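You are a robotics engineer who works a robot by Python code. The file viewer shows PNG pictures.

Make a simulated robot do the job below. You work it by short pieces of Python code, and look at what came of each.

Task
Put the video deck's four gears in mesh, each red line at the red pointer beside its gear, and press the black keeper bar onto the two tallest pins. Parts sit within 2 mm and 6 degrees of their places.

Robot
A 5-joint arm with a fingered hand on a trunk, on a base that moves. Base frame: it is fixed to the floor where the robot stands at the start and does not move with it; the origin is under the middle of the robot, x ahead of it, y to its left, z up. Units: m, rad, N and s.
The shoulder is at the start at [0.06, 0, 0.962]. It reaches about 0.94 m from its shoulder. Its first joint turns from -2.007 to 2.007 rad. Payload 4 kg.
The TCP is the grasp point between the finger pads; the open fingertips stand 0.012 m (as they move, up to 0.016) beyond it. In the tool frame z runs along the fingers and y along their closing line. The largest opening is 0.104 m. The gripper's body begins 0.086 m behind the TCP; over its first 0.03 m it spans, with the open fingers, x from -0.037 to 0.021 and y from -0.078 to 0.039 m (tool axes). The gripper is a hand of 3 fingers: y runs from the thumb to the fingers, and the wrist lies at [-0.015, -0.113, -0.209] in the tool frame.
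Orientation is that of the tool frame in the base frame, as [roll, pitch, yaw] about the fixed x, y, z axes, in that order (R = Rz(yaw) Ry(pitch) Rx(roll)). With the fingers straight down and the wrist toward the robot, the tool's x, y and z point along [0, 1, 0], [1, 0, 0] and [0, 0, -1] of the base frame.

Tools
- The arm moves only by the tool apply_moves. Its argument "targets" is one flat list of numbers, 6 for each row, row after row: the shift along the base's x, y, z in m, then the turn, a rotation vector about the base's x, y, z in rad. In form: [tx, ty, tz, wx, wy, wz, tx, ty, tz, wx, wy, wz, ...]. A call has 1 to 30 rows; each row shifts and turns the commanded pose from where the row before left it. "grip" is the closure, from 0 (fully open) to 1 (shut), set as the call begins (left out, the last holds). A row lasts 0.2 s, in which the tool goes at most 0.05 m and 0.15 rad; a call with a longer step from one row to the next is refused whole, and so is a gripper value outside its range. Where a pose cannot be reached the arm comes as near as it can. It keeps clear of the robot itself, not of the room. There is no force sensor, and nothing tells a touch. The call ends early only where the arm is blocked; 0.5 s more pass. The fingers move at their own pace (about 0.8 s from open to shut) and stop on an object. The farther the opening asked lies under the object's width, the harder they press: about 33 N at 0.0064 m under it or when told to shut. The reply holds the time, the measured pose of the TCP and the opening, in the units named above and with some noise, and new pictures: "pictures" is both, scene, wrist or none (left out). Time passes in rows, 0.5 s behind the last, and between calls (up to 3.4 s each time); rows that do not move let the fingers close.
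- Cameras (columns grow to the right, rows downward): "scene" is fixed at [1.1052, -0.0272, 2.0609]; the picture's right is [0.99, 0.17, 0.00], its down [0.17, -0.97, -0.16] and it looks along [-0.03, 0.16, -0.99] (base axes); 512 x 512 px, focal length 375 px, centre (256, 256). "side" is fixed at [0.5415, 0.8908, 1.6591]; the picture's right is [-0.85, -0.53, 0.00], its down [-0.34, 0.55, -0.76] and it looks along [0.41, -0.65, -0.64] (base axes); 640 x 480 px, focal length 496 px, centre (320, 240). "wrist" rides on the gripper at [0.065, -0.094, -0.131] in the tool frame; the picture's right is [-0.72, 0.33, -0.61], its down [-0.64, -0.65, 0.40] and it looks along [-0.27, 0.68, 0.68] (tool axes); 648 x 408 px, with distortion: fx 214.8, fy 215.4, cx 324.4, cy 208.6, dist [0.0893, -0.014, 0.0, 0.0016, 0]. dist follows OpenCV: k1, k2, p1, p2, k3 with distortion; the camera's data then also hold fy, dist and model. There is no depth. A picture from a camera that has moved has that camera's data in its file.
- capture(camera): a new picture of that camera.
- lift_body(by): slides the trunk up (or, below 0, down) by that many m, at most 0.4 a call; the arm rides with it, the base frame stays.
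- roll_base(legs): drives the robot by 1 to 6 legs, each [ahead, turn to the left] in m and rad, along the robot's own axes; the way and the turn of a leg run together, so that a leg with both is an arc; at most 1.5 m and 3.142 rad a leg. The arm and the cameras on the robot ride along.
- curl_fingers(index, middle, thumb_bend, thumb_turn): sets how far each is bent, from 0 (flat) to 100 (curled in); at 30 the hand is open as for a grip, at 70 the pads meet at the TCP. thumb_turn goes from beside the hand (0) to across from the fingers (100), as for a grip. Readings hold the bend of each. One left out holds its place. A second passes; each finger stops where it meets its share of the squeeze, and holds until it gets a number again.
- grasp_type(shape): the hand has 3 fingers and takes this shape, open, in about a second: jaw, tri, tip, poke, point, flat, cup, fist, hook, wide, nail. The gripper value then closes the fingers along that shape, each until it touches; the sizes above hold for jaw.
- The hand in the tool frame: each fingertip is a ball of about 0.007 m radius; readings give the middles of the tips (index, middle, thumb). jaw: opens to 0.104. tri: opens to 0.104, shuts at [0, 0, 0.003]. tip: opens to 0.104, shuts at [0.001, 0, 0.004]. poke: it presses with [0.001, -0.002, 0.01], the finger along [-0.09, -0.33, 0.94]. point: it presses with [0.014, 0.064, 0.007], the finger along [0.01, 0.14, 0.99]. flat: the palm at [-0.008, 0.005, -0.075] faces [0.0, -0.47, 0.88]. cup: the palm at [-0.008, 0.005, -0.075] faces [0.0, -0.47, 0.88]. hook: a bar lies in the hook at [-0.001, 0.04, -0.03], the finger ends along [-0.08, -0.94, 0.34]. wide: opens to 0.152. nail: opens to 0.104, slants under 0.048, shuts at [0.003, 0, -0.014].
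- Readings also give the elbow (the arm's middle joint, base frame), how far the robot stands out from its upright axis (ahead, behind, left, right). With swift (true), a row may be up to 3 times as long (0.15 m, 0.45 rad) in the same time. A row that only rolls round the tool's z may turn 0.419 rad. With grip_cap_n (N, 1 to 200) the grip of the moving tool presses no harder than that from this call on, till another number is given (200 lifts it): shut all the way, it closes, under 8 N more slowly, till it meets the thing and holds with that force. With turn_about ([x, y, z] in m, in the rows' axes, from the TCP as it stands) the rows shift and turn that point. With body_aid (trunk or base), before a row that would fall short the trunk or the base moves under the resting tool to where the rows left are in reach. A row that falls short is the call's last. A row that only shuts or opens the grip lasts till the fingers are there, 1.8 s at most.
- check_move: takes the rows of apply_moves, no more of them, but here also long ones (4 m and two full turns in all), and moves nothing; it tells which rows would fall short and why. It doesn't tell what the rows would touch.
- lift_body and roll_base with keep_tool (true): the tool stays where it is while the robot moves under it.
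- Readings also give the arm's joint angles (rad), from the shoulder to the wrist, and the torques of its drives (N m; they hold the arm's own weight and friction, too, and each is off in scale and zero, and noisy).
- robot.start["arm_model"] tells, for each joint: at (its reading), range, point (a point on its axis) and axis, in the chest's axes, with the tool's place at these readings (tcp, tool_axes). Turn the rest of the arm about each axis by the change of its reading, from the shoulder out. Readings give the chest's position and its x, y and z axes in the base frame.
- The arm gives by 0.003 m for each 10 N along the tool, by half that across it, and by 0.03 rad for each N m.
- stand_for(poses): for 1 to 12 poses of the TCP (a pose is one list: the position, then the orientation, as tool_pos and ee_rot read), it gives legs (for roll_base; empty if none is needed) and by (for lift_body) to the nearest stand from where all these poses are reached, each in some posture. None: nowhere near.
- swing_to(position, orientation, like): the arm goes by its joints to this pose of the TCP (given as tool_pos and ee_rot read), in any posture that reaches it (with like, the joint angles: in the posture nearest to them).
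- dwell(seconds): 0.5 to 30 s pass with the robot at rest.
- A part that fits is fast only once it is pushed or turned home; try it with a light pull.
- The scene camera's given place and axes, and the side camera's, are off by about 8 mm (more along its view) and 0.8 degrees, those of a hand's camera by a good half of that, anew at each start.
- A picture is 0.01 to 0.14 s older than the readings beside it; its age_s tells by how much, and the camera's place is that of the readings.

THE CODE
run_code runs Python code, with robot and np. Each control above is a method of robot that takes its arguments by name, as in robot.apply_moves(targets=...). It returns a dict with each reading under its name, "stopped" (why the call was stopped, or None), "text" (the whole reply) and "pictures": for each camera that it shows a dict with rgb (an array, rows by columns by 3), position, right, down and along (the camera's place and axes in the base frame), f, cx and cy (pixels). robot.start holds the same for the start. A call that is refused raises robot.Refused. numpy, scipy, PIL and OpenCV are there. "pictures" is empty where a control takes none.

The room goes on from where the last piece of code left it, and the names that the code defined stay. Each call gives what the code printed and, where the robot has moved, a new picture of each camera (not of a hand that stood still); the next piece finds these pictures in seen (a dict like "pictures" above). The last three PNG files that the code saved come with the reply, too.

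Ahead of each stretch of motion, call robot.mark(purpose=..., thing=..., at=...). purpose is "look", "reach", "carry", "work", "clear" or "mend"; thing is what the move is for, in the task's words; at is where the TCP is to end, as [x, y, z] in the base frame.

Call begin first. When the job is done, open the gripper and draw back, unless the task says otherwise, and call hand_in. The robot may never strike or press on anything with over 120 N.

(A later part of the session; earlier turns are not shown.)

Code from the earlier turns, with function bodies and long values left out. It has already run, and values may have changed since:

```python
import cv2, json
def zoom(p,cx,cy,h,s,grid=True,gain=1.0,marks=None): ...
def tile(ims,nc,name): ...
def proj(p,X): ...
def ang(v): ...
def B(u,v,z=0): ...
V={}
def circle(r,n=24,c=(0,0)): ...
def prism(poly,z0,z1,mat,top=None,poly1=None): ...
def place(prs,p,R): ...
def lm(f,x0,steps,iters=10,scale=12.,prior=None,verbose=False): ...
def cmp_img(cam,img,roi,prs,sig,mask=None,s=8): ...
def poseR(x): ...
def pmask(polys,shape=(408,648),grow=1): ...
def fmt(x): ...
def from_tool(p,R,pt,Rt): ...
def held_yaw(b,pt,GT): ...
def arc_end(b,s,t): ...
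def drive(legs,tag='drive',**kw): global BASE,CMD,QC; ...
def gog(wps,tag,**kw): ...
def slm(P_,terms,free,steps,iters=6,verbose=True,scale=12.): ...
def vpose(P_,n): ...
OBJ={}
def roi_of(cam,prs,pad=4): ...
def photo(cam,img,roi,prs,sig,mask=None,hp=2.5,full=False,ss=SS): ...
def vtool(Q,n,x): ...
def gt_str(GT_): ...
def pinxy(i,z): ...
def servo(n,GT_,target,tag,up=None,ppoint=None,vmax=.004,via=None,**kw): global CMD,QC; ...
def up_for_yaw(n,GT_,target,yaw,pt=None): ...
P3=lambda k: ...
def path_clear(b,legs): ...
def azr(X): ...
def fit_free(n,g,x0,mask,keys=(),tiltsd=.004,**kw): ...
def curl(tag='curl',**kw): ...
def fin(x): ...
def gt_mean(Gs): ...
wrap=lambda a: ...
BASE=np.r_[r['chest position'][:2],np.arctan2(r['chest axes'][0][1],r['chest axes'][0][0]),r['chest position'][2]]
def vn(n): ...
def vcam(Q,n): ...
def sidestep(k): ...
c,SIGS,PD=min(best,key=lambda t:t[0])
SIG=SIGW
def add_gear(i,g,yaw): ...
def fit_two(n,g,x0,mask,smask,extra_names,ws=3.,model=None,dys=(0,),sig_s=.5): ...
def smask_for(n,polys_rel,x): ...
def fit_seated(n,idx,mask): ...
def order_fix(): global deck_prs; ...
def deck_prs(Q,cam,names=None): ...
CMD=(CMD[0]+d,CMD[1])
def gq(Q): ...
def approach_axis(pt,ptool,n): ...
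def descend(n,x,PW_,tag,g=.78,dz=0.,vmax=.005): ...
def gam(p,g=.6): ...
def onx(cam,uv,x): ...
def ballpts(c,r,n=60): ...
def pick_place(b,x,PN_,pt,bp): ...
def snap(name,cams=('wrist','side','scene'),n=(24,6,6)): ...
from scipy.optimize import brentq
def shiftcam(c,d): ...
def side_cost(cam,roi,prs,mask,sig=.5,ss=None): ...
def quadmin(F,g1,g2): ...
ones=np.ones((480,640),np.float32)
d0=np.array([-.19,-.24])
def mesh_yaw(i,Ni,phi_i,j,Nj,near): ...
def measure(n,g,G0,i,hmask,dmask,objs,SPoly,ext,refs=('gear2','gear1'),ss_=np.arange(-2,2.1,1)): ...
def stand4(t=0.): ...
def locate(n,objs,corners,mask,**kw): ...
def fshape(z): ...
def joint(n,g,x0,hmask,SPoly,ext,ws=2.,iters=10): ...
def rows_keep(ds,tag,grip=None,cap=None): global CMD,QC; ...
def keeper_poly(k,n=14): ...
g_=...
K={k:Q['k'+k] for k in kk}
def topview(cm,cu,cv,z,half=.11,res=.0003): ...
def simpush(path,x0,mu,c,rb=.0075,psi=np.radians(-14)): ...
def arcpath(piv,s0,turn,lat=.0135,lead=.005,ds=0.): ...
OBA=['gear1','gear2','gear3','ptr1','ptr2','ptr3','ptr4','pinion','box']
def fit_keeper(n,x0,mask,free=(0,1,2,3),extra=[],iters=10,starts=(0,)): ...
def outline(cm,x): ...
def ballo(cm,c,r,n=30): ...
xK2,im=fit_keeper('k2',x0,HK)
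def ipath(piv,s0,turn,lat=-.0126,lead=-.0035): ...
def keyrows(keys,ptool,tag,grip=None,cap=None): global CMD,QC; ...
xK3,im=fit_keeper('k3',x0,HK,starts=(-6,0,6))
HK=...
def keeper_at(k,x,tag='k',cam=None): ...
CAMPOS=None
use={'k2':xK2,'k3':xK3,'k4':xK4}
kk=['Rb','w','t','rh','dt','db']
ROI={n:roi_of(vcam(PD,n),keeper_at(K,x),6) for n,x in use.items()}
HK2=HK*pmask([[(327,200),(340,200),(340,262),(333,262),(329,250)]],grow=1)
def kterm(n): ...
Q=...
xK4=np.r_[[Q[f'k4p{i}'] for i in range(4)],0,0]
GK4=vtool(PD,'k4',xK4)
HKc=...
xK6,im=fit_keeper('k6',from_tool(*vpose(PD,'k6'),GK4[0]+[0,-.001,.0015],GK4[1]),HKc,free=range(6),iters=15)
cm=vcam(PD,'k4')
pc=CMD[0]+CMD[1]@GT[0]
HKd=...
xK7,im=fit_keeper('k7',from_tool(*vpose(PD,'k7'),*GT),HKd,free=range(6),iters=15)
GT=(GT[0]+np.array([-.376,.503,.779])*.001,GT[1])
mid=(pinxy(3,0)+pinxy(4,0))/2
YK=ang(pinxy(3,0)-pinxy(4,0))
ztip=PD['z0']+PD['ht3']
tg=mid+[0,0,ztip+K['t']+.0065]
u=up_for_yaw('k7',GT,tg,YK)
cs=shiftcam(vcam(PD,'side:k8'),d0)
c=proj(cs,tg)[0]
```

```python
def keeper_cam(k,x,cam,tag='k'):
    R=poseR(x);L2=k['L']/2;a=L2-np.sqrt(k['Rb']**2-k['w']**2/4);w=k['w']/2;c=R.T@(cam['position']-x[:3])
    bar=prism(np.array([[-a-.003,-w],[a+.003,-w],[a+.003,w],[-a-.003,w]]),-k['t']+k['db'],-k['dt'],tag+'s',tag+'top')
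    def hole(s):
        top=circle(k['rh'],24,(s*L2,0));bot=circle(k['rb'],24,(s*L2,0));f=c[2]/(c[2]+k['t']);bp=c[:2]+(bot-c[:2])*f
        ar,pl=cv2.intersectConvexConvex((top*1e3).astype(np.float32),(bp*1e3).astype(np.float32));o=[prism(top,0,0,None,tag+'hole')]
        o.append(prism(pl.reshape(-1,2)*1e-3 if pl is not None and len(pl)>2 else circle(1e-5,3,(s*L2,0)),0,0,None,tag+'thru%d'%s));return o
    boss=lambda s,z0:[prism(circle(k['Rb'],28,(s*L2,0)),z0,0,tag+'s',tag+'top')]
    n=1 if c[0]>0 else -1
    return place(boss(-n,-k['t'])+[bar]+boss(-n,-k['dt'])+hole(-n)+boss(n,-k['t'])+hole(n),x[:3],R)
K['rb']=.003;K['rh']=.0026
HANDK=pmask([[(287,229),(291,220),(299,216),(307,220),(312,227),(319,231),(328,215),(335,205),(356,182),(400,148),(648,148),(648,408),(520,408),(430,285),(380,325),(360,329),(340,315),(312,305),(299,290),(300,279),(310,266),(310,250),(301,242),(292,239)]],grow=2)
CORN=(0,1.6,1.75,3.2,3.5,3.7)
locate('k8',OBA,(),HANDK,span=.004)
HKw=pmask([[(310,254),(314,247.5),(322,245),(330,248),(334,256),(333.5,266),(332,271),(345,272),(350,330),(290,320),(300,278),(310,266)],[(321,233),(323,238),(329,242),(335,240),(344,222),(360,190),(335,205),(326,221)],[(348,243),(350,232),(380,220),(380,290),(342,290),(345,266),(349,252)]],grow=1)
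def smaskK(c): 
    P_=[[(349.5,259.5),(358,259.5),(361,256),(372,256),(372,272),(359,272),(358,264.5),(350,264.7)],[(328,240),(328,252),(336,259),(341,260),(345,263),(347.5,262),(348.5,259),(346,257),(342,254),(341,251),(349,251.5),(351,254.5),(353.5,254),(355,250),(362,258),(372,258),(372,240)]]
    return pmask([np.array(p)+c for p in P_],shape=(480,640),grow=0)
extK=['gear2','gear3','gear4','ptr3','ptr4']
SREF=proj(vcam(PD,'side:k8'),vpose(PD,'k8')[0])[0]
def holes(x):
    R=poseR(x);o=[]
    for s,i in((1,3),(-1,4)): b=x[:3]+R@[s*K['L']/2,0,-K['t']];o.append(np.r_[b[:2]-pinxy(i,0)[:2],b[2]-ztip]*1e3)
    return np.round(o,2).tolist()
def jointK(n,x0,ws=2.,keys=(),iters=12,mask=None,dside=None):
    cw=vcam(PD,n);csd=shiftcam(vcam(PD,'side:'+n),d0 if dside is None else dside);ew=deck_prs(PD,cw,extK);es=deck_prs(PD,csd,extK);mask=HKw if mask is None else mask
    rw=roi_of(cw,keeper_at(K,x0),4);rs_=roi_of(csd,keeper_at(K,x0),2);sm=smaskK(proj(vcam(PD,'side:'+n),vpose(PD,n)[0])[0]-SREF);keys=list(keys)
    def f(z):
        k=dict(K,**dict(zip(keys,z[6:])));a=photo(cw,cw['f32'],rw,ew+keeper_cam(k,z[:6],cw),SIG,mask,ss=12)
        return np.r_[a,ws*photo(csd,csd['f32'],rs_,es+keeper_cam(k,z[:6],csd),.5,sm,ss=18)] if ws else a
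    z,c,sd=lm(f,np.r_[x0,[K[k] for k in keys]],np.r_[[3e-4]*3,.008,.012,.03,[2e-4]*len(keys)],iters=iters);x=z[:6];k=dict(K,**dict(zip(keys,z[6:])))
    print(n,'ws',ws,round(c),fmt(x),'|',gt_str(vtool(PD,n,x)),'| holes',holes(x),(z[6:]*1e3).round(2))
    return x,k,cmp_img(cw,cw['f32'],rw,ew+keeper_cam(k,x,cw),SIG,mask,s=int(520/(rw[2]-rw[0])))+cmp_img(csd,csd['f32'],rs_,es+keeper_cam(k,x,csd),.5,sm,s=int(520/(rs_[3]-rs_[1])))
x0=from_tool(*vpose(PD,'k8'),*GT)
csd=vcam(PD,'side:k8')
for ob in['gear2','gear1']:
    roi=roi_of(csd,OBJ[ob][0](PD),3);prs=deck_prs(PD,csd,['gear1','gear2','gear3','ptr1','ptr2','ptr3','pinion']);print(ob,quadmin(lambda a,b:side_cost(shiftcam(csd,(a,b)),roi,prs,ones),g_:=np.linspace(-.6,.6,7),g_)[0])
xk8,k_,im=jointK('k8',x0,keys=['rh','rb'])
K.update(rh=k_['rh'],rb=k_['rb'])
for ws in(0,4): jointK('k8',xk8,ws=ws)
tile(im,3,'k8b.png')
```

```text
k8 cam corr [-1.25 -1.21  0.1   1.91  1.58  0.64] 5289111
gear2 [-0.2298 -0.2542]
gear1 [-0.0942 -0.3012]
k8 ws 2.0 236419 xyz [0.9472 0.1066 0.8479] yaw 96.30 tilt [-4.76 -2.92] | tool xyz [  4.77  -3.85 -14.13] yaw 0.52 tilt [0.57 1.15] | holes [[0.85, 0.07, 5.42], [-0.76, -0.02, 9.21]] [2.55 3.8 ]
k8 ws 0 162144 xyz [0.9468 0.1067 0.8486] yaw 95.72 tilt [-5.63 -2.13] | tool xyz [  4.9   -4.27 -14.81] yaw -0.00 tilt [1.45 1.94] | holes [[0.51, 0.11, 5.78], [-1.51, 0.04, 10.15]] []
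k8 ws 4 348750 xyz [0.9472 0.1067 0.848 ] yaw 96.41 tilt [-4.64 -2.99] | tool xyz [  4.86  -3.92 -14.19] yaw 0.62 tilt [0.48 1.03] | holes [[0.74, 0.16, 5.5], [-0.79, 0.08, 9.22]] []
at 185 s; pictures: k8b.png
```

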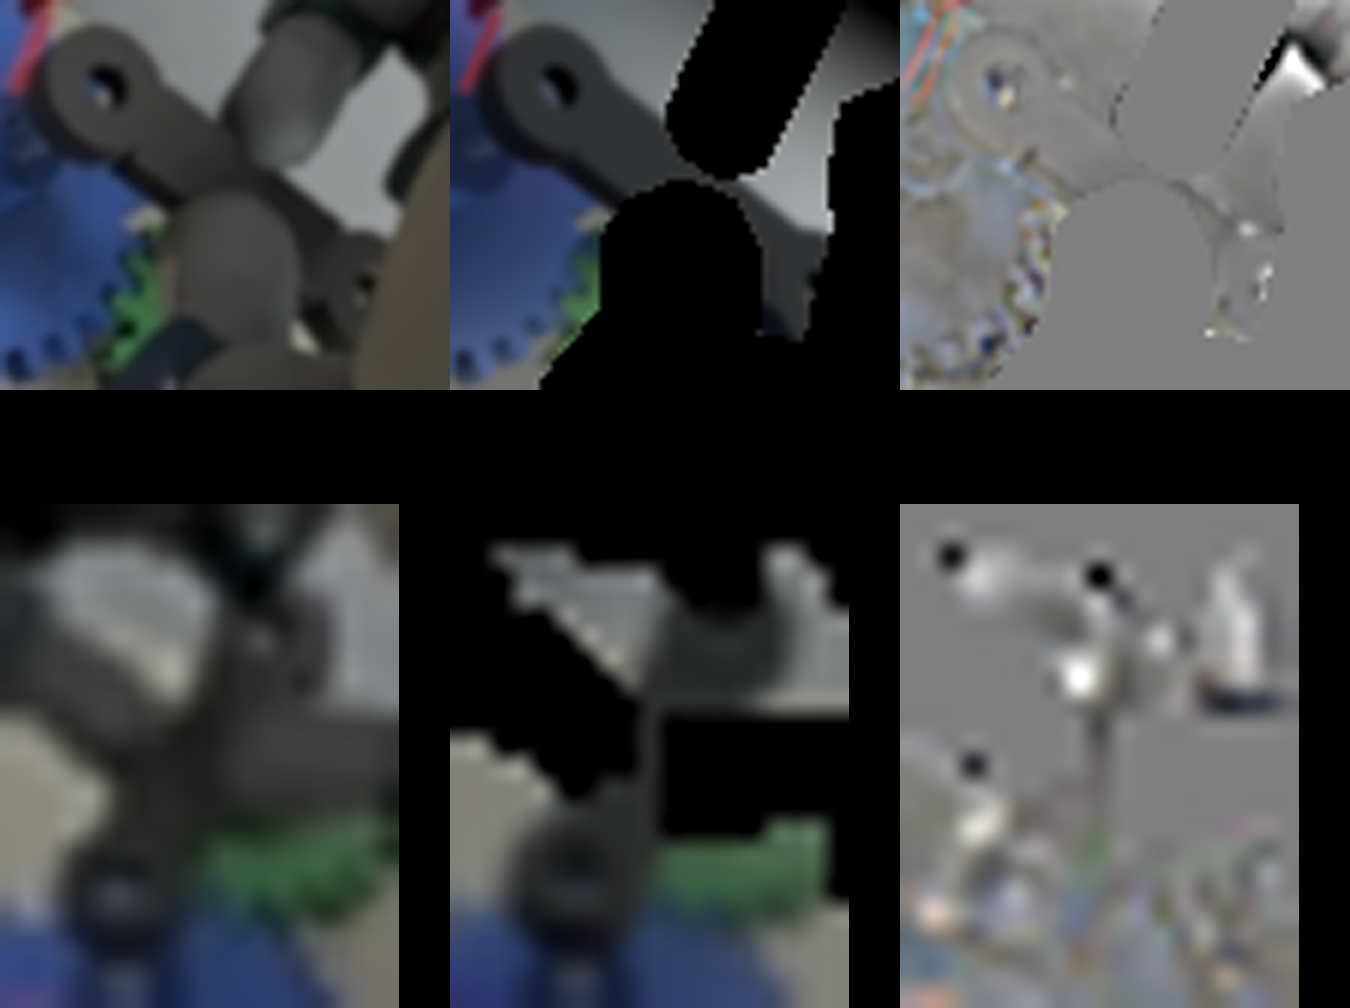

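```python
G8k=vtool(PD,'k8',xk8);xx=from_tool(np.zeros(3),np.diag([1,-1,-1.]),*G8k);xx[4]=np.radians(1.2);GT=(G8k[0],np.diag([1,-1,-1.])@poseR(xx));print(gt_str(GT))
s=brentq(lambda s:held_yaw(arc_end(BASE,s,0),tg,GT)[0]+.45-YK,-.1,0);print(s)
r=drive([(s,0)])
print('level yaw',held_yaw(BASE,tg,GT)[0])
tg=mid+[0,0,ztip+K['t']+.0045];offk=np.array([-.0008,0,.001])
pc=CMD[0]+CMD[1]@GT[0]
r=gog([(pc+tg)/2+[0,0,.003],tg-offk],'k9',vmax=.014,cyl=False,settle=1)
snap('k9',n=(24,16,2))
locate('k9',OBA,(),HANDK,span=.004)
xk9,k_,im=jointK('k9',from_tool(*vpose(PD,'k9'),*GT),ws=3)
jointK('k9',xk9,ws=0)
tile(im,3,'k9.png')
```

```text
tool xyz [  4.77  -3.85 -14.13] yaw 0.52 tilt [1.2  1.15]
-0.06346369251995869
t 185.8 pos [0.9652, 0.0402, 0.8347] T [ 0.1118 -0.118   0.8347] rot [3.088, 0.07, 1.669] w 0.0071 stopped None
  q [ 1.749  0.058  2.44  -0.059 -0.106] tau [-0.18 -8.97 -6.45 -0.85 -0.02] base [0.5522, -0.0345, 1.762] chest [0.5538, -0.0372, 0.962]
  expected [-0.3058 -0.1269 91.7627] chest [-0.3067 -0.1272 91.7571] from tool [-0.3072 -0.1271 91.7929] [] [[0.0041, 0.0091, -0.0143], [-0.0077, -0.003, -0.0564], [0.0035, -0.0138, -0.0149]]
level yaw 97.92773170961209
t 187.5 pos [0.954, 0.1043, 0.8316] T [ 0.1112 -0.0529  0.8316] rot [3.125, -0.021, 1.704] w 0.0071 stopped None
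  q [ 1.607  0.065  2.428 -0.012  0.031] tau [-1.31 -8.37 -6.2  -0.82  0.08] base [0.5522, -0.0344, 1.762] chest [0.5536, -0.0377, 0.9609]
  rows 7 err mm [1.  2.1 1.6] by joints [1.7 1.8 0.9] rot [-0.12  0.37  0.28] tips [[0.0041, 0.0091, -0.0143], [-0.0077, -0.003, -0.0564], [0.0035, -0.0138, -0.0149]] [75.0, 99.0, 50.0, 100.0]
k9 cam corr [-0.19 -1.44 -0.07  2.54 -2.04  2.16] 4731382
k9 ws 3 270074 xyz [0.9499 0.1065 0.8447] yaw 98.37 tilt [ 0.39 -0.67] | tool xyz [  4.82  -3.73 -13.82] yaw 0.58 tilt [0.24 0.92] | holes [[2.48, 0.42, 4.15], [2.51, 0.38, 3.94]] []
k9 ws 0 165907 xyz [0.95   0.1064 0.8447] yaw 96.97 tilt [-1.31 -1.27] | tool xyz [  4.69  -3.69 -13.8 ] yaw -0.80 tilt [-0.12  2.68] | holes [[3.12, 0.2, 3.48], [2.1, 0.03, 4.58]] []
at 188 s; pictures: scene, wrist, side, k9.png
```

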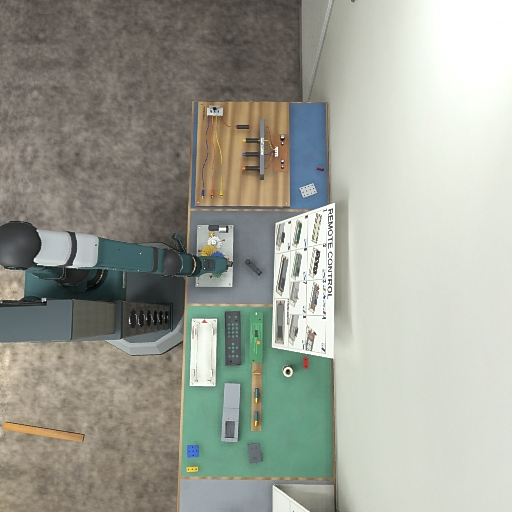

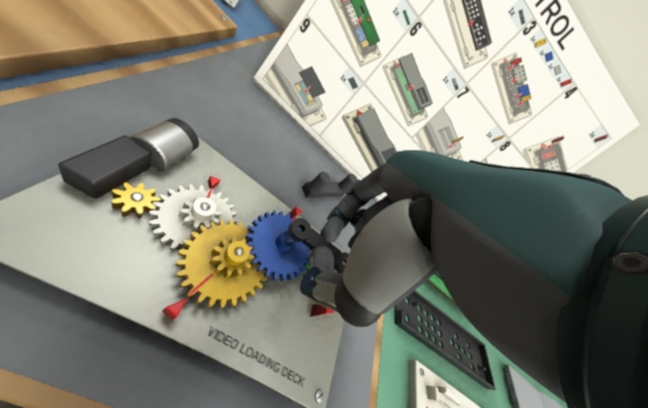

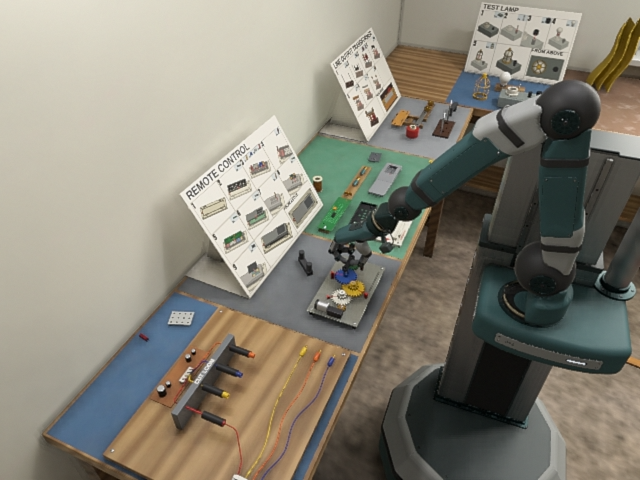

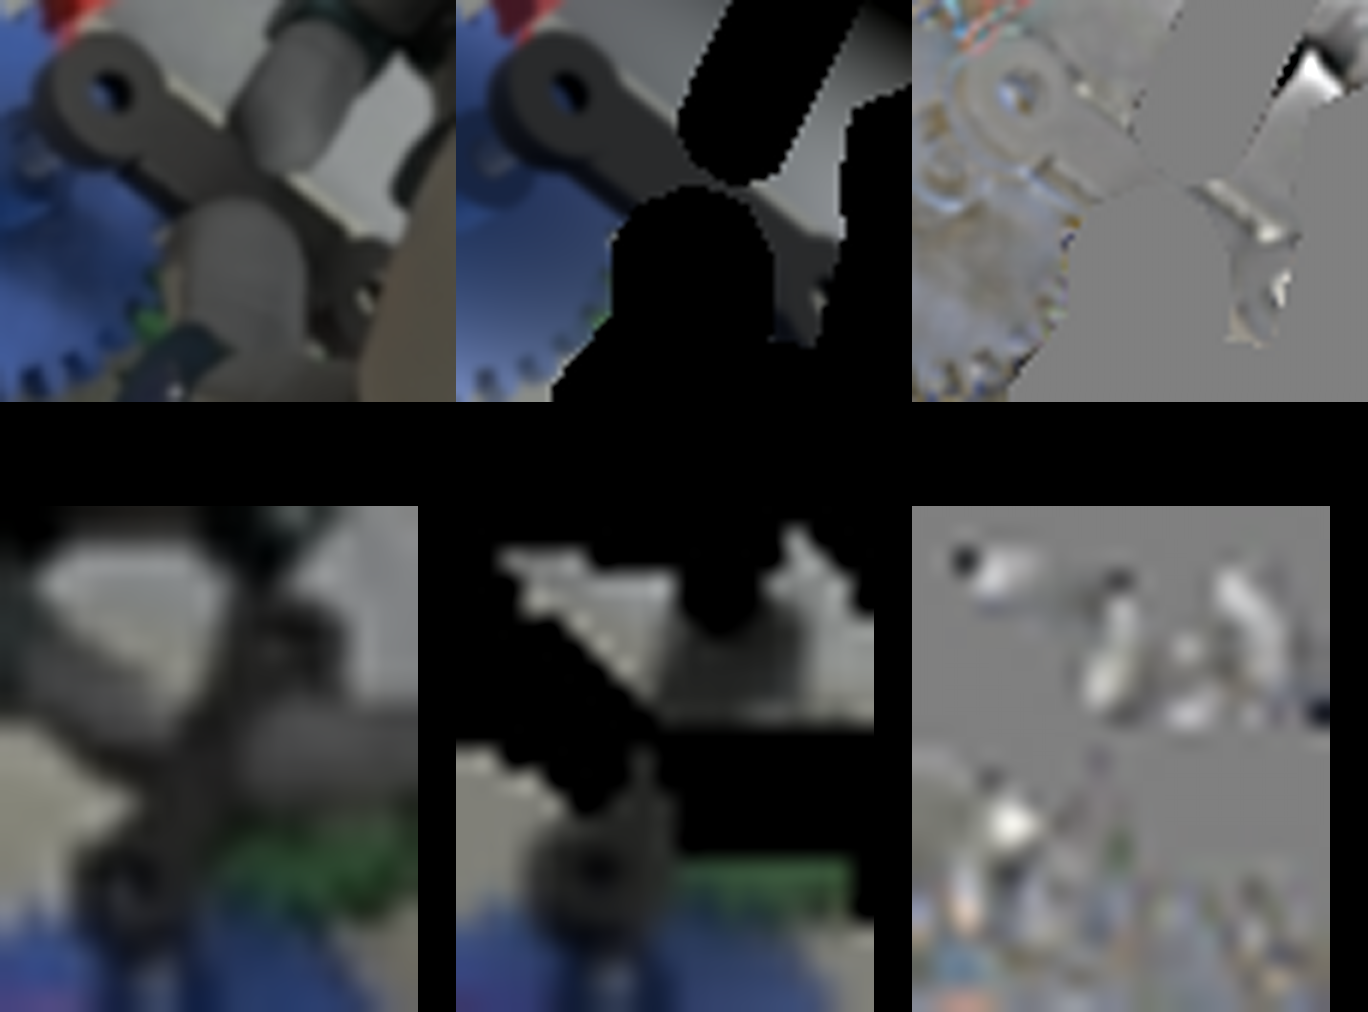

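```python
GT=gt_mean([G8k,vtool(PD,'k9',xk9)])
r=rows_keep(np.array([[-1.4,-.1,-1.2],[-2.3,-.15,-2.7]])*1e-3,'k10')
snap('k10',n=(24,16,2))
locate('k10',OBA,(),HANDK,span=.003)
xk10,k_,im=jointK('k10',from_tool(*vpose(PD,'k10'),*GT),ws=3)
jointK('k10',xk10,ws=0)
tile(im,3,'k10.png')
```

```text
t 188.2 pos [0.9516, 0.1045, 0.8275] T [ 0.1089 -0.0523  0.8275] rot [3.125, -0.021, 1.704] w 0.0071 stopped None
  q [ 1.607  0.066  2.438 -0.026  0.033] tau [-0.83 -8.61 -6.29 -0.82  0.02] base [0.5522, -0.0344, 1.762] chest [0.5536, -0.0377, 0.9609]
  by joints [2.1 1.7 1.2] [[0.0041, 0.0091, -0.0143], [-0.0077, -0.003, -0.0564], [0.0035, -0.0138, -0.0149]] ["joints allow a turn about the tool's z of: [0.0, 0.0]"]
k10 cam corr [-0.93 -0.96 -0.14  0.91  0.67  2.6 ] 4547448
k10 ws 3 281714 xyz [0.9476 0.1066 0.8419] yaw 97.82 tilt [-0.34 -1.43] | tool xyz [  4.64  -3.4  -13.41] yaw 0.11 tilt [-0.41  1.74] | holes [[0.49, 0.5, 1.02], [0.11, 0.4, 1.42]] []
k10 ws 0 171995 xyz [0.9471 0.1067 0.8426] yaw 97.47 tilt [-0.82 -0.68] | tool xyz [  4.83  -3.93 -14.17] yaw -0.24 tilt [0.4  2.11] | holes [[-0.01, 0.58, 1.64], [-0.65, 0.45, 2.31]] []
at 188 s; pictures: scene, wrist, side, k10.png
```

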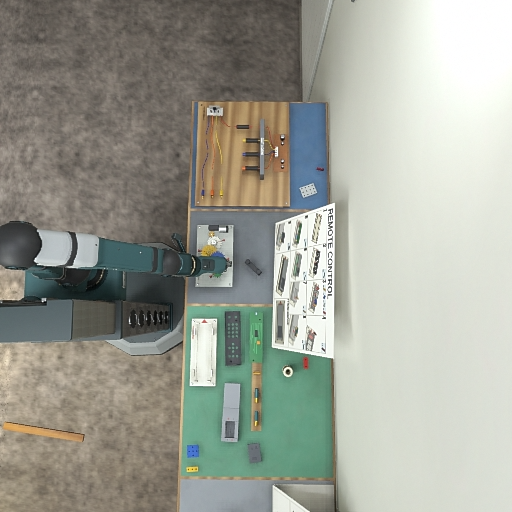

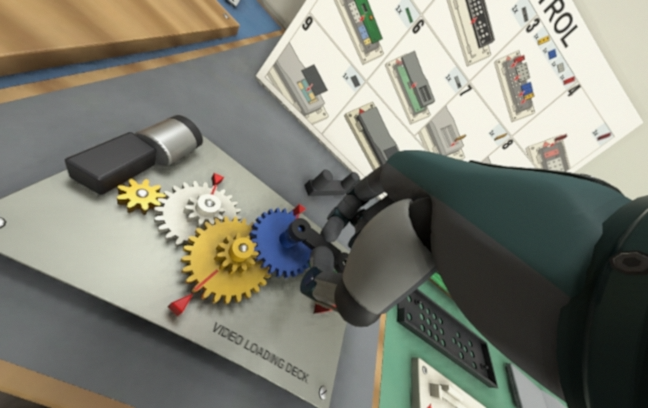

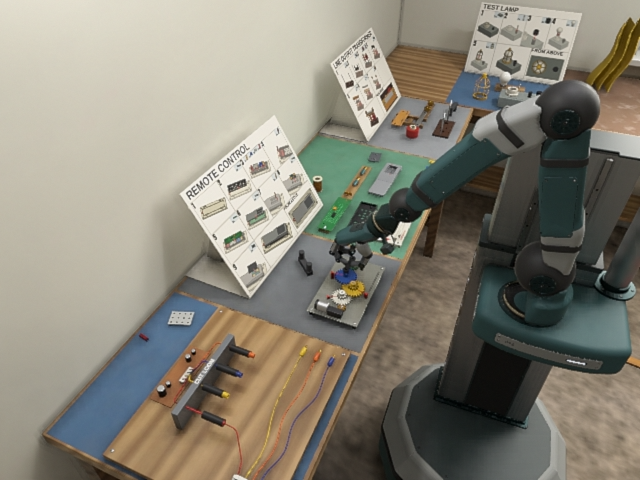

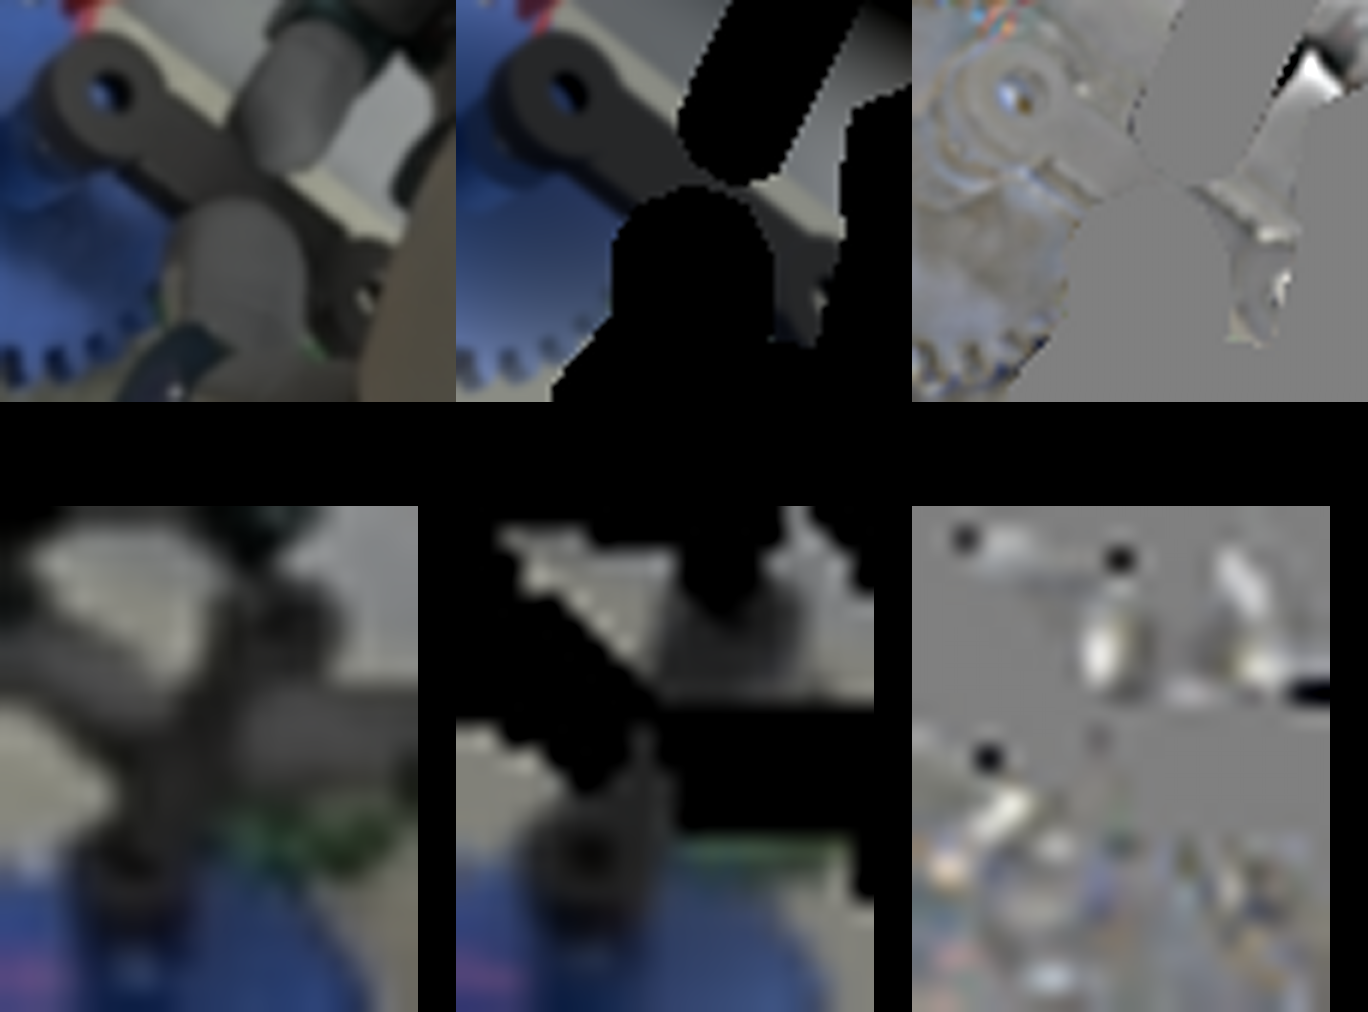

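```python
import inspect
x0=from_tool(*vpose(PD,'k10'),*GT)
x,k,ims=jointK('k10',x0,ws=3)
print(x); holes(x)
print(type(ims), len(ims))
tile(ims,2,'k10_again.png')
print(V['k10']['read'])
```

```text
k10 ws 3 281714 xyz [0.9476 0.1066 0.8419] yaw 97.82 tilt [-0.34 -1.43] | tool xyz [  4.64  -3.4  -13.41] yaw 0.11 tilt [-0.41  1.74] | holes [[0.49, 0.5, 1.02], [0.11, 0.4, 1.42]] []
[ 0.9476  0.1066  0.8419  1.7073 -0.0059 -0.025 ]
<class 'list'> 6
{'stopped': None, 't': 188.2, 'tool_pos': [0.9516, 0.1045, 0.8275], 'ee_rot': [3.125, -0.021, 1.704], 'width': 0.0071, 'shape': 'nail', 'bend': [75.0, 99.0, 50.0, 100.0], 'fingertips': [[0.0041, 0.0091, -0.0143], [-0.0077, -0.003, -0.0564], [0.0035, -0.0138, -0.0149]], 'joint angles': [1.607, 0.066, 0.0, 2.438, 0.0, -0.026, 0.033], 'joint torques': [-0.83, -8.61, 0.11, -6.29, -0.1, -0.82, 0.02], 'elbow': [0.6008, 0.0313, 1.3011], "joints allow a turn about the tool's z of": [0.0, 0.0], 'trunk travel left (down, up)': [-0.475, 0.515], 'robot x, y, heading': [0.5522, -0.0344, 1.762], 'stands out': [0.286, 0.286, 0.326, 0.472], 'chest position': [0.5536, -0.0377, 0.9609], 'chest axes': [[-0.1935, 0.9811, 0.0], [-0.9811, -0.1935, 0.0], [0.0, 0.0, 1.0]]}
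at 188 s; pictures: k10_again.png
```

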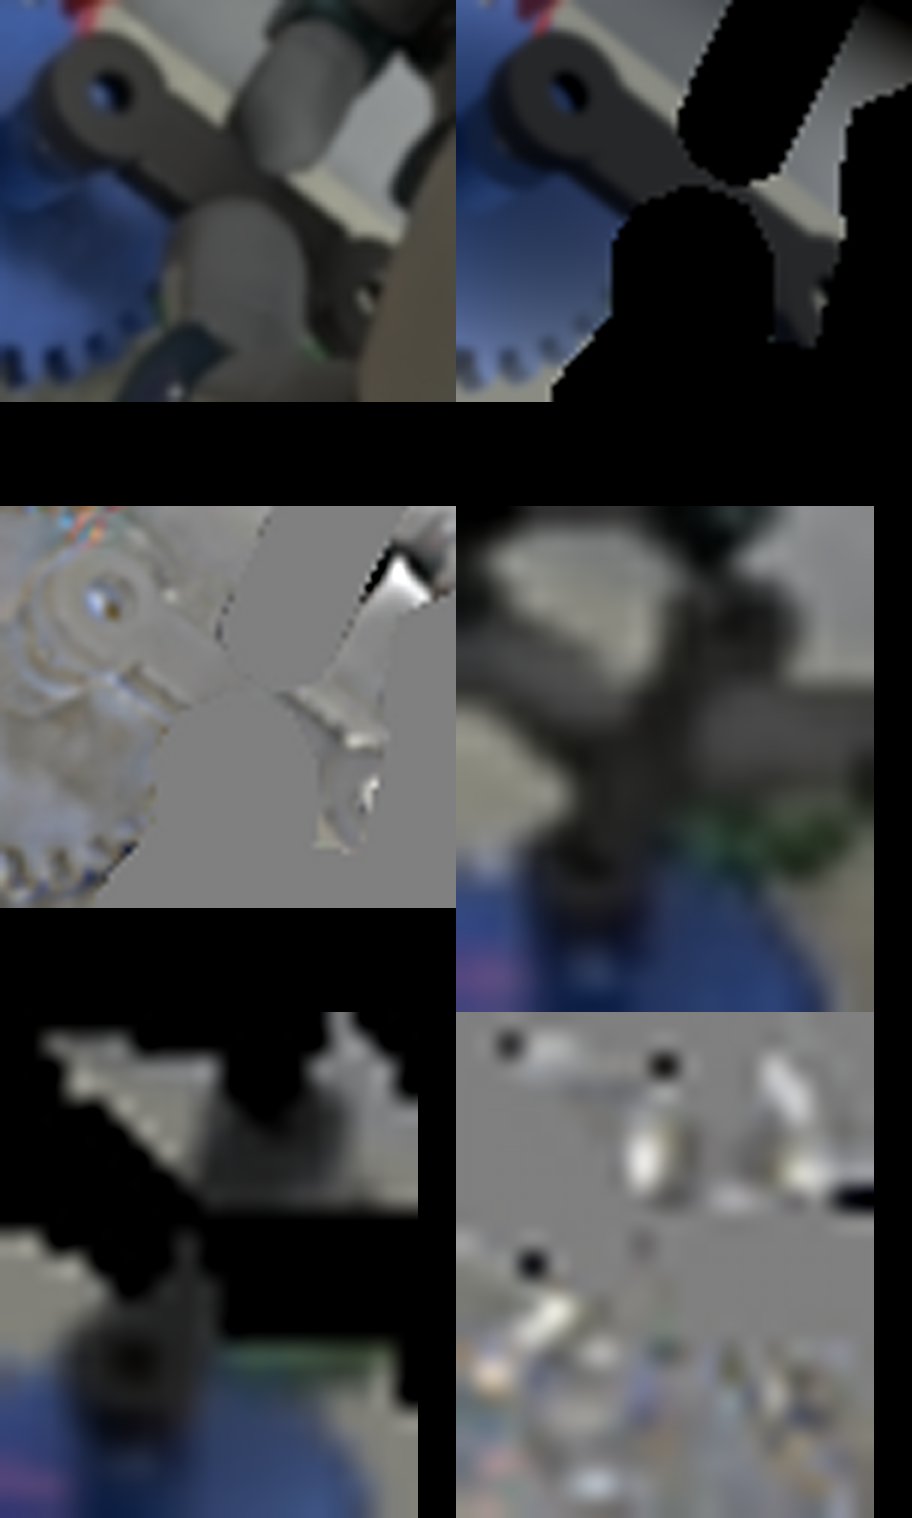

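```python
print({k:round(float(PD[k])*1000,2) for k in ['z0','rc','rp','ch','hc3','ht3','hp3','hc4','ht4','hp4','hc1','ht1','hc2','ht2','g0','g1','g2','g3','gh']})
robot.mark(purpose='carry',thing='black keeper bar',at=[0.9514,0.1041,0.8240])
r=rows_keep([np.array([-0.0002,-0.00045,-0.0004]),np.array([-0.0002,-0.00045,-0.0012]),np.array([-0.0002,-0.00045,-0.002]),np.array([-0.0002,-0.00045,-0.0028]),np.array([-0.0002,-0.00045,-0.0035])],'keeper down 1')
snap('k11')
print(V['k11']['read'])
```

```text
{'z0': 797.24, 'rc': 4.95, 'rp': 2.32, 'ch': 0.91, 'hc3': 16.51, 'ht3': 38.03, 'hp3': 21.78, 'hc4': 16.51, 'ht4': 38.02, 'hp4': 21.79, 'hc1': 2.34, 'ht1': 24.22, 'hc2': 9.69, 'ht2': 31.47, 'g0': -21.76, 'g1': 15.54, 'g2': 85.91, 'g3': 101.5, 'gh': 16.88}
t 189.4 pos [0.9511, 0.1046, 0.8258] T [ 0.1084 -0.0521  0.8258] rot [3.125, -0.022, 1.704] w 0.0069 stopped None
  q [ 1.606  0.07   2.443 -0.035  0.033] tau [-1.14 -7.75 -5.98 -0.53  0.03] base [0.5522, -0.0345, 1.762] chest [0.5536, -0.0377, 0.961]
  by joints [1.2 2.4 2.3] [[0.0041, 0.0091, -0.0143], [-0.0077, -0.003, -0.0564], [0.0035, -0.0138, -0.0149]] ["joints allow a turn about the tool's z of: [0.0, 0.0]"]
{'stopped': None, 't': 189.4, 'tool_pos': [0.9511, 0.1046, 0.8258], 'ee_rot': [3.125, -0.022, 1.704], 'width': 0.0069, 'shape': 'nail', 'bend': [75.0, 99.0, 50.0, 100.0], 'fingertips': [[0.0041, 0.0091, -0.0143], [-0.0077, -0.003, -0.0564], [0.0035, -0.0138, -0.0149]], 'joint angles': [1.606, 0.07, 0.0, 2.443, 0.0, -0.035, 0.033], 'joint torques': [-1.14, -7.75, 0.22, -5.98, -0.09, -0.53, 0.03], 'elbow': [0.603, 0.0328, 1.2995], "joints allow a turn about the tool's z of": [0.0, 0.0], 'trunk travel left (down, up)': [-0.475, 0.515], 'robot x, y, heading': [0.5522, -0.0345, 1.762], 'stands out': [0.286, 0.286, 0.326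, 0.471], 'chest position': [0.5536, -0.0377, 0.961], 'chest axes': [[-0.1935, 0.9811, 0.0001], [-0.9811, -0.1935, -0.0001], [-0.0001, -0.0001, 1.0]]}
at 189 s; pictures: scene, wrist, side
```

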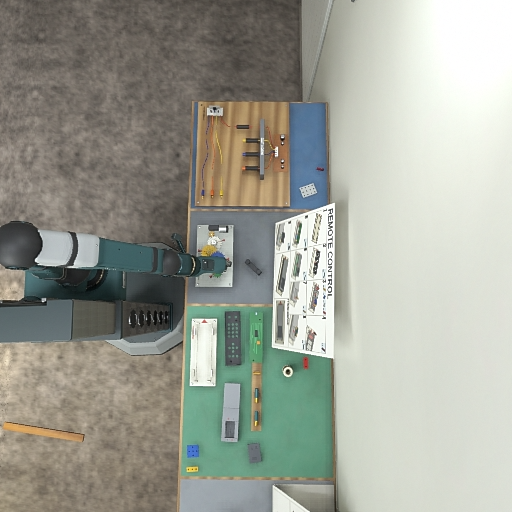

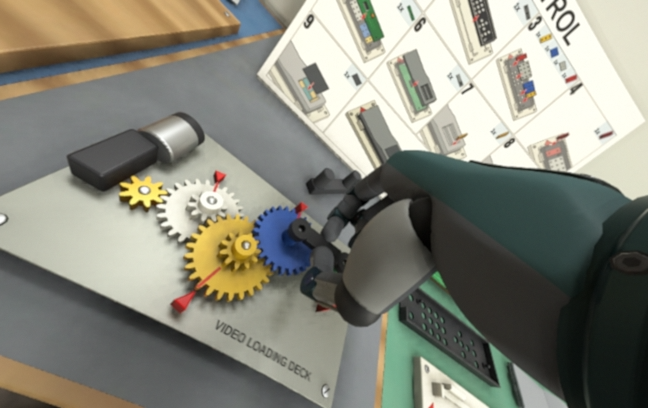

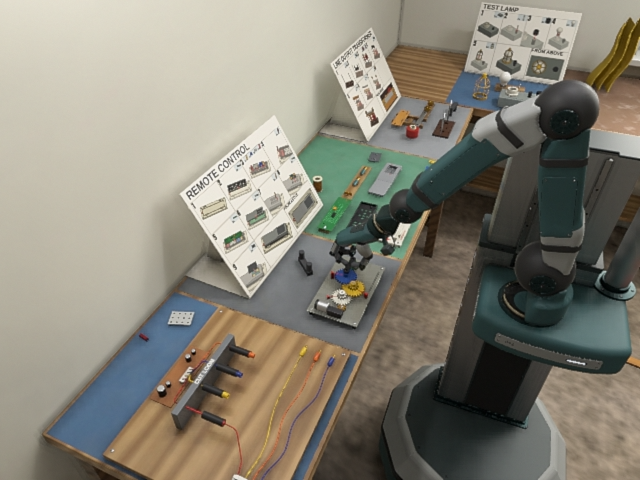

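```python
locate('k11',OBA,(),HANDK)
x0=from_tool(*vpose(PD,'k11'),*GT)
x,k,ims=jointK('k11',x0,ws=3)
tile(ims,3,'k11_fit.png')
```

```text
k11 cam corr [-0.95 -1.28 -0.35  2.61  1.26  1.96] 4580187
k11 ws 3 257292 xyz [0.9463 0.1066 0.8397] yaw 98.13 tilt [ 0.08 -0.79] | tool xyz [  4.76  -3.64 -13.85] yaw 0.39 tilt [0.15 1.35] | holes [[-1.06, 0.5, -0.96], [-1.2, 0.43, -0.94]] []
at 189 s; pictures: k11_fit.png
```

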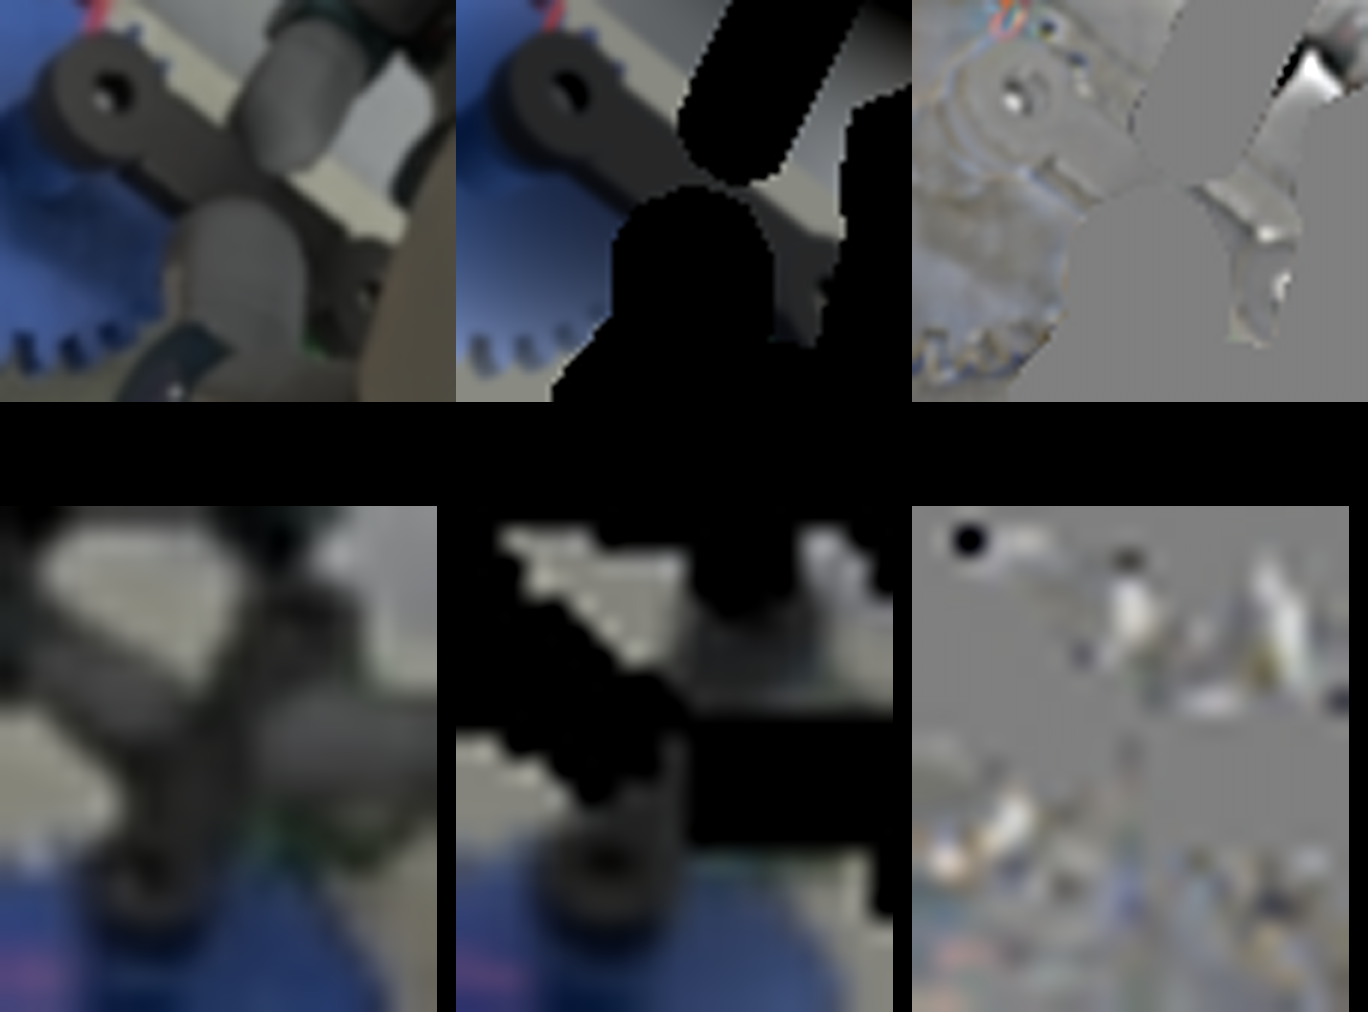

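```python
for n in ['k8','k9','k10','k11']:
    print(n,[round(PD[f'{n}_{i}']*1000,2) for i in range(6)], V[n]['read']['tool_pos'], np.round(vpose(PD,n)[0],5), V[n]['cmd'] if n=='k11' else '')
print(type(V['k11']['wrist']), V['k11']['wrist'].keys())
import cv2
from PIL import Image
def cr(n,x0,y0,x1,y1,s=8,g=0.6):
    a=np.asarray(V[n]['wrist']['rgb'],float)[y0:y1,x0:x1]
    a=255*(np.clip(a,0,255)/255)**g
    return cv2.resize(a,None,fx=s,fy=s,interpolation=cv2.INTER_CUBIC).clip(0,255).astype(np.uint8)
im=np.hstack([cr('k10',270,195,365,285),cr('k11',270,195,365,285)])
Image.fromarray(im).save('k10_k11.png')
```

```text
k8 [np.float64(-1.25), np.float64(-1.21), np.float64(0.1), np.float64(1.91), np.float64(1.58), np.float64(0.64)] [0.9538, 0.1026, 0.8355] [0.9524 0.1014 0.8344] 
k9 [np.float64(-0.19), np.float64(-1.44), np.float64(-0.07), np.float64(2.54), np.float64(-2.04), np.float64(2.16)] [0.954, 0.1043, 0.8316] [0.9544 0.1025 0.8308] 
k10 [np.float64(-0.93), np.float64(-0.96), np.float64(-0.14), np.float64(0.91), np.float64(0.67), np.float64(2.6)] [0.9516, 0.1045, 0.8275] [0.9518 0.1028 0.8284] 
k11 [np.float64(-0.95), np.float64(-1.28), np.float64(-0.35), np.float64(2.61), np.float64(1.26), np.float64(1.96)] [0.9511, 0.1046, 0.8258] [0.9507 0.1027 0.8258] (array([0.9505, 0.1016, 0.8238]), array([[-0.1283,  0.9916,  0.0182],
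       [ 0.9915,  0.1279,  0.0226],
       [ 0.0201,  0.0209, -0.9996]]))
<class 'dict'> dict_keys(['position', 'right', 'down', 'along', 'f', 'cx', 'cy', 'fy', 'dist', 'model', 'age_s', 'rgb', 'f32'])
at 189 s; pictures: k10_k11.png
```

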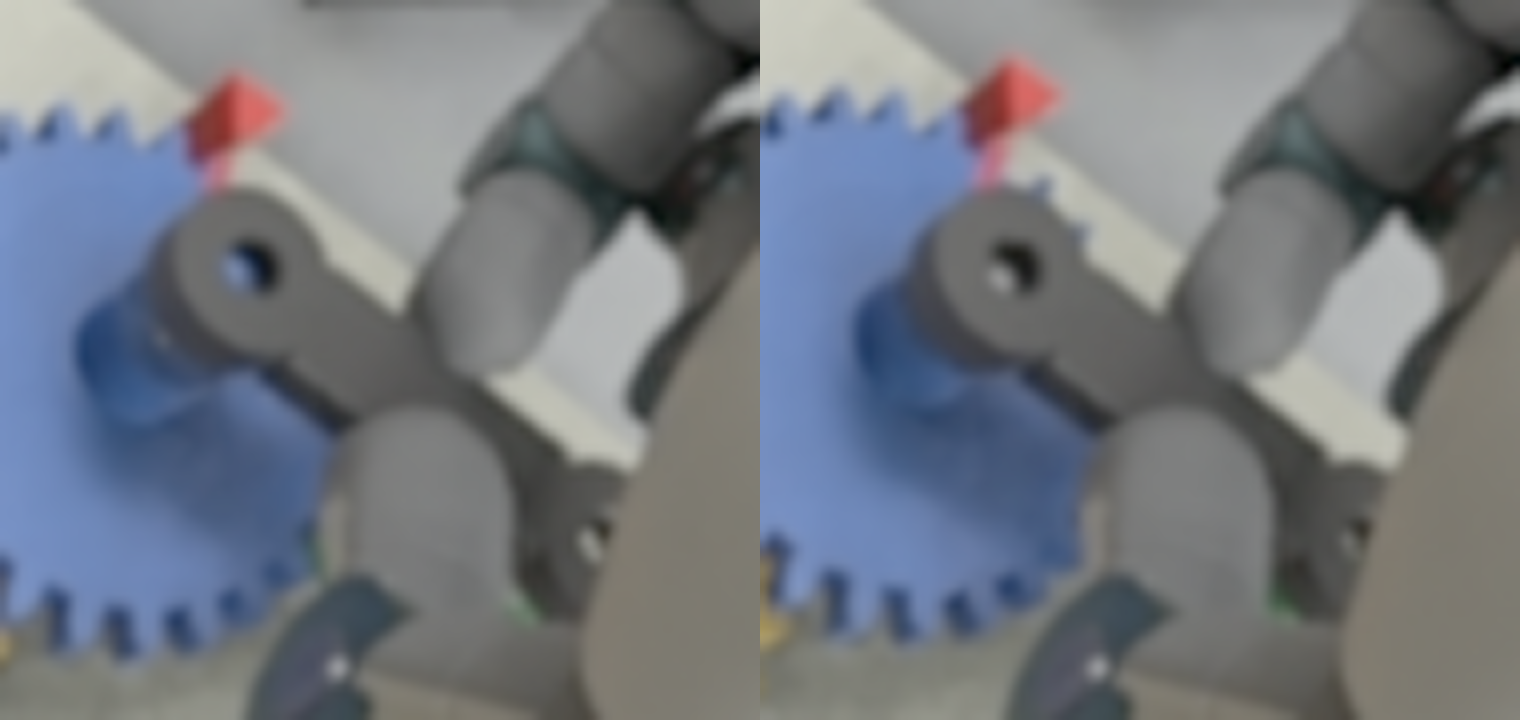

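```python
robot.mark(purpose='work',thing='black keeper bar',at=[0.9518,0.1041,0.8215])
r=rows_keep([np.array([0.0004,-0.0002,-0.0001]),np.array([0.0008,-0.0003,-0.0004]),np.array([0.0008,-0.0003,-0.0010]),np.array([0.0008,-0.0003,-0.0016])],'keeper down 2')
snap('k12')
locate('k12',OBA,(),HANDK)
x0=from_tool(*vpose(PD,'k12'),*GT)
x,k,ims=jointK('k12',x0,ws=3)
tile(ims,3,'k12_fit.png')
print(V['k12']['read']['tool_pos'],V['k12']['read']['joint torques'],np.round(vpose(PD,'k12')[0],5),V['k12']['cmd'][0])
im=np.hstack([cr('k11',270,195,365,285),cr('k12',270,195,365,285)])
Image.fromarray(im).save('k11_k12.png')
```

```text
t 190.6 pos [0.9522, 0.1034, 0.8225] T [ 0.1093 -0.0535  0.8225] rot [3.125, -0.021, 1.704] w 0.0074 stopped None
  q [ 1.607  0.08   2.442 -0.042  0.031] tau [-0.37 -8.63 -6.13 -0.81  0.01] base [0.5522, -0.0344, 1.762] chest [0.5536, -0.0377, 0.9609]
  by joints [1.  2.3 0.9] [[0.0041, 0.0091, -0.0143], [-0.0077, -0.003, -0.0564], [0.0035, -0.0138, -0.0149]] ["joints allow a turn about the tool's z of: [0.0, 0.0]"]
k12 cam corr [-0.59 -1.23  0.2  -0.13  1.39  0.8 ] 4762430
k12 ws 3 290522 xyz [0.9477 0.1061 0.8366] yaw 97.61 tilt [-1.61 -2.33] | tool xyz [  4.48  -3.22 -13.19] yaw -0.08 tilt [-1.29  3.  ] | holes [[0.76, -0.13, -4.79], [0.19, -0.23, -3.36]] []
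[0.9522, 0.1034, 0.8225] [-0.37, -8.63, 0.16, -6.13, -0.1, -0.81, 0.01] [0.9517 0.1024 0.8233] [0.9513 0.1013 0.8222]
at 191 s; pictures: scene, wrist, side, k12_fit.png, k11_k12.png
```

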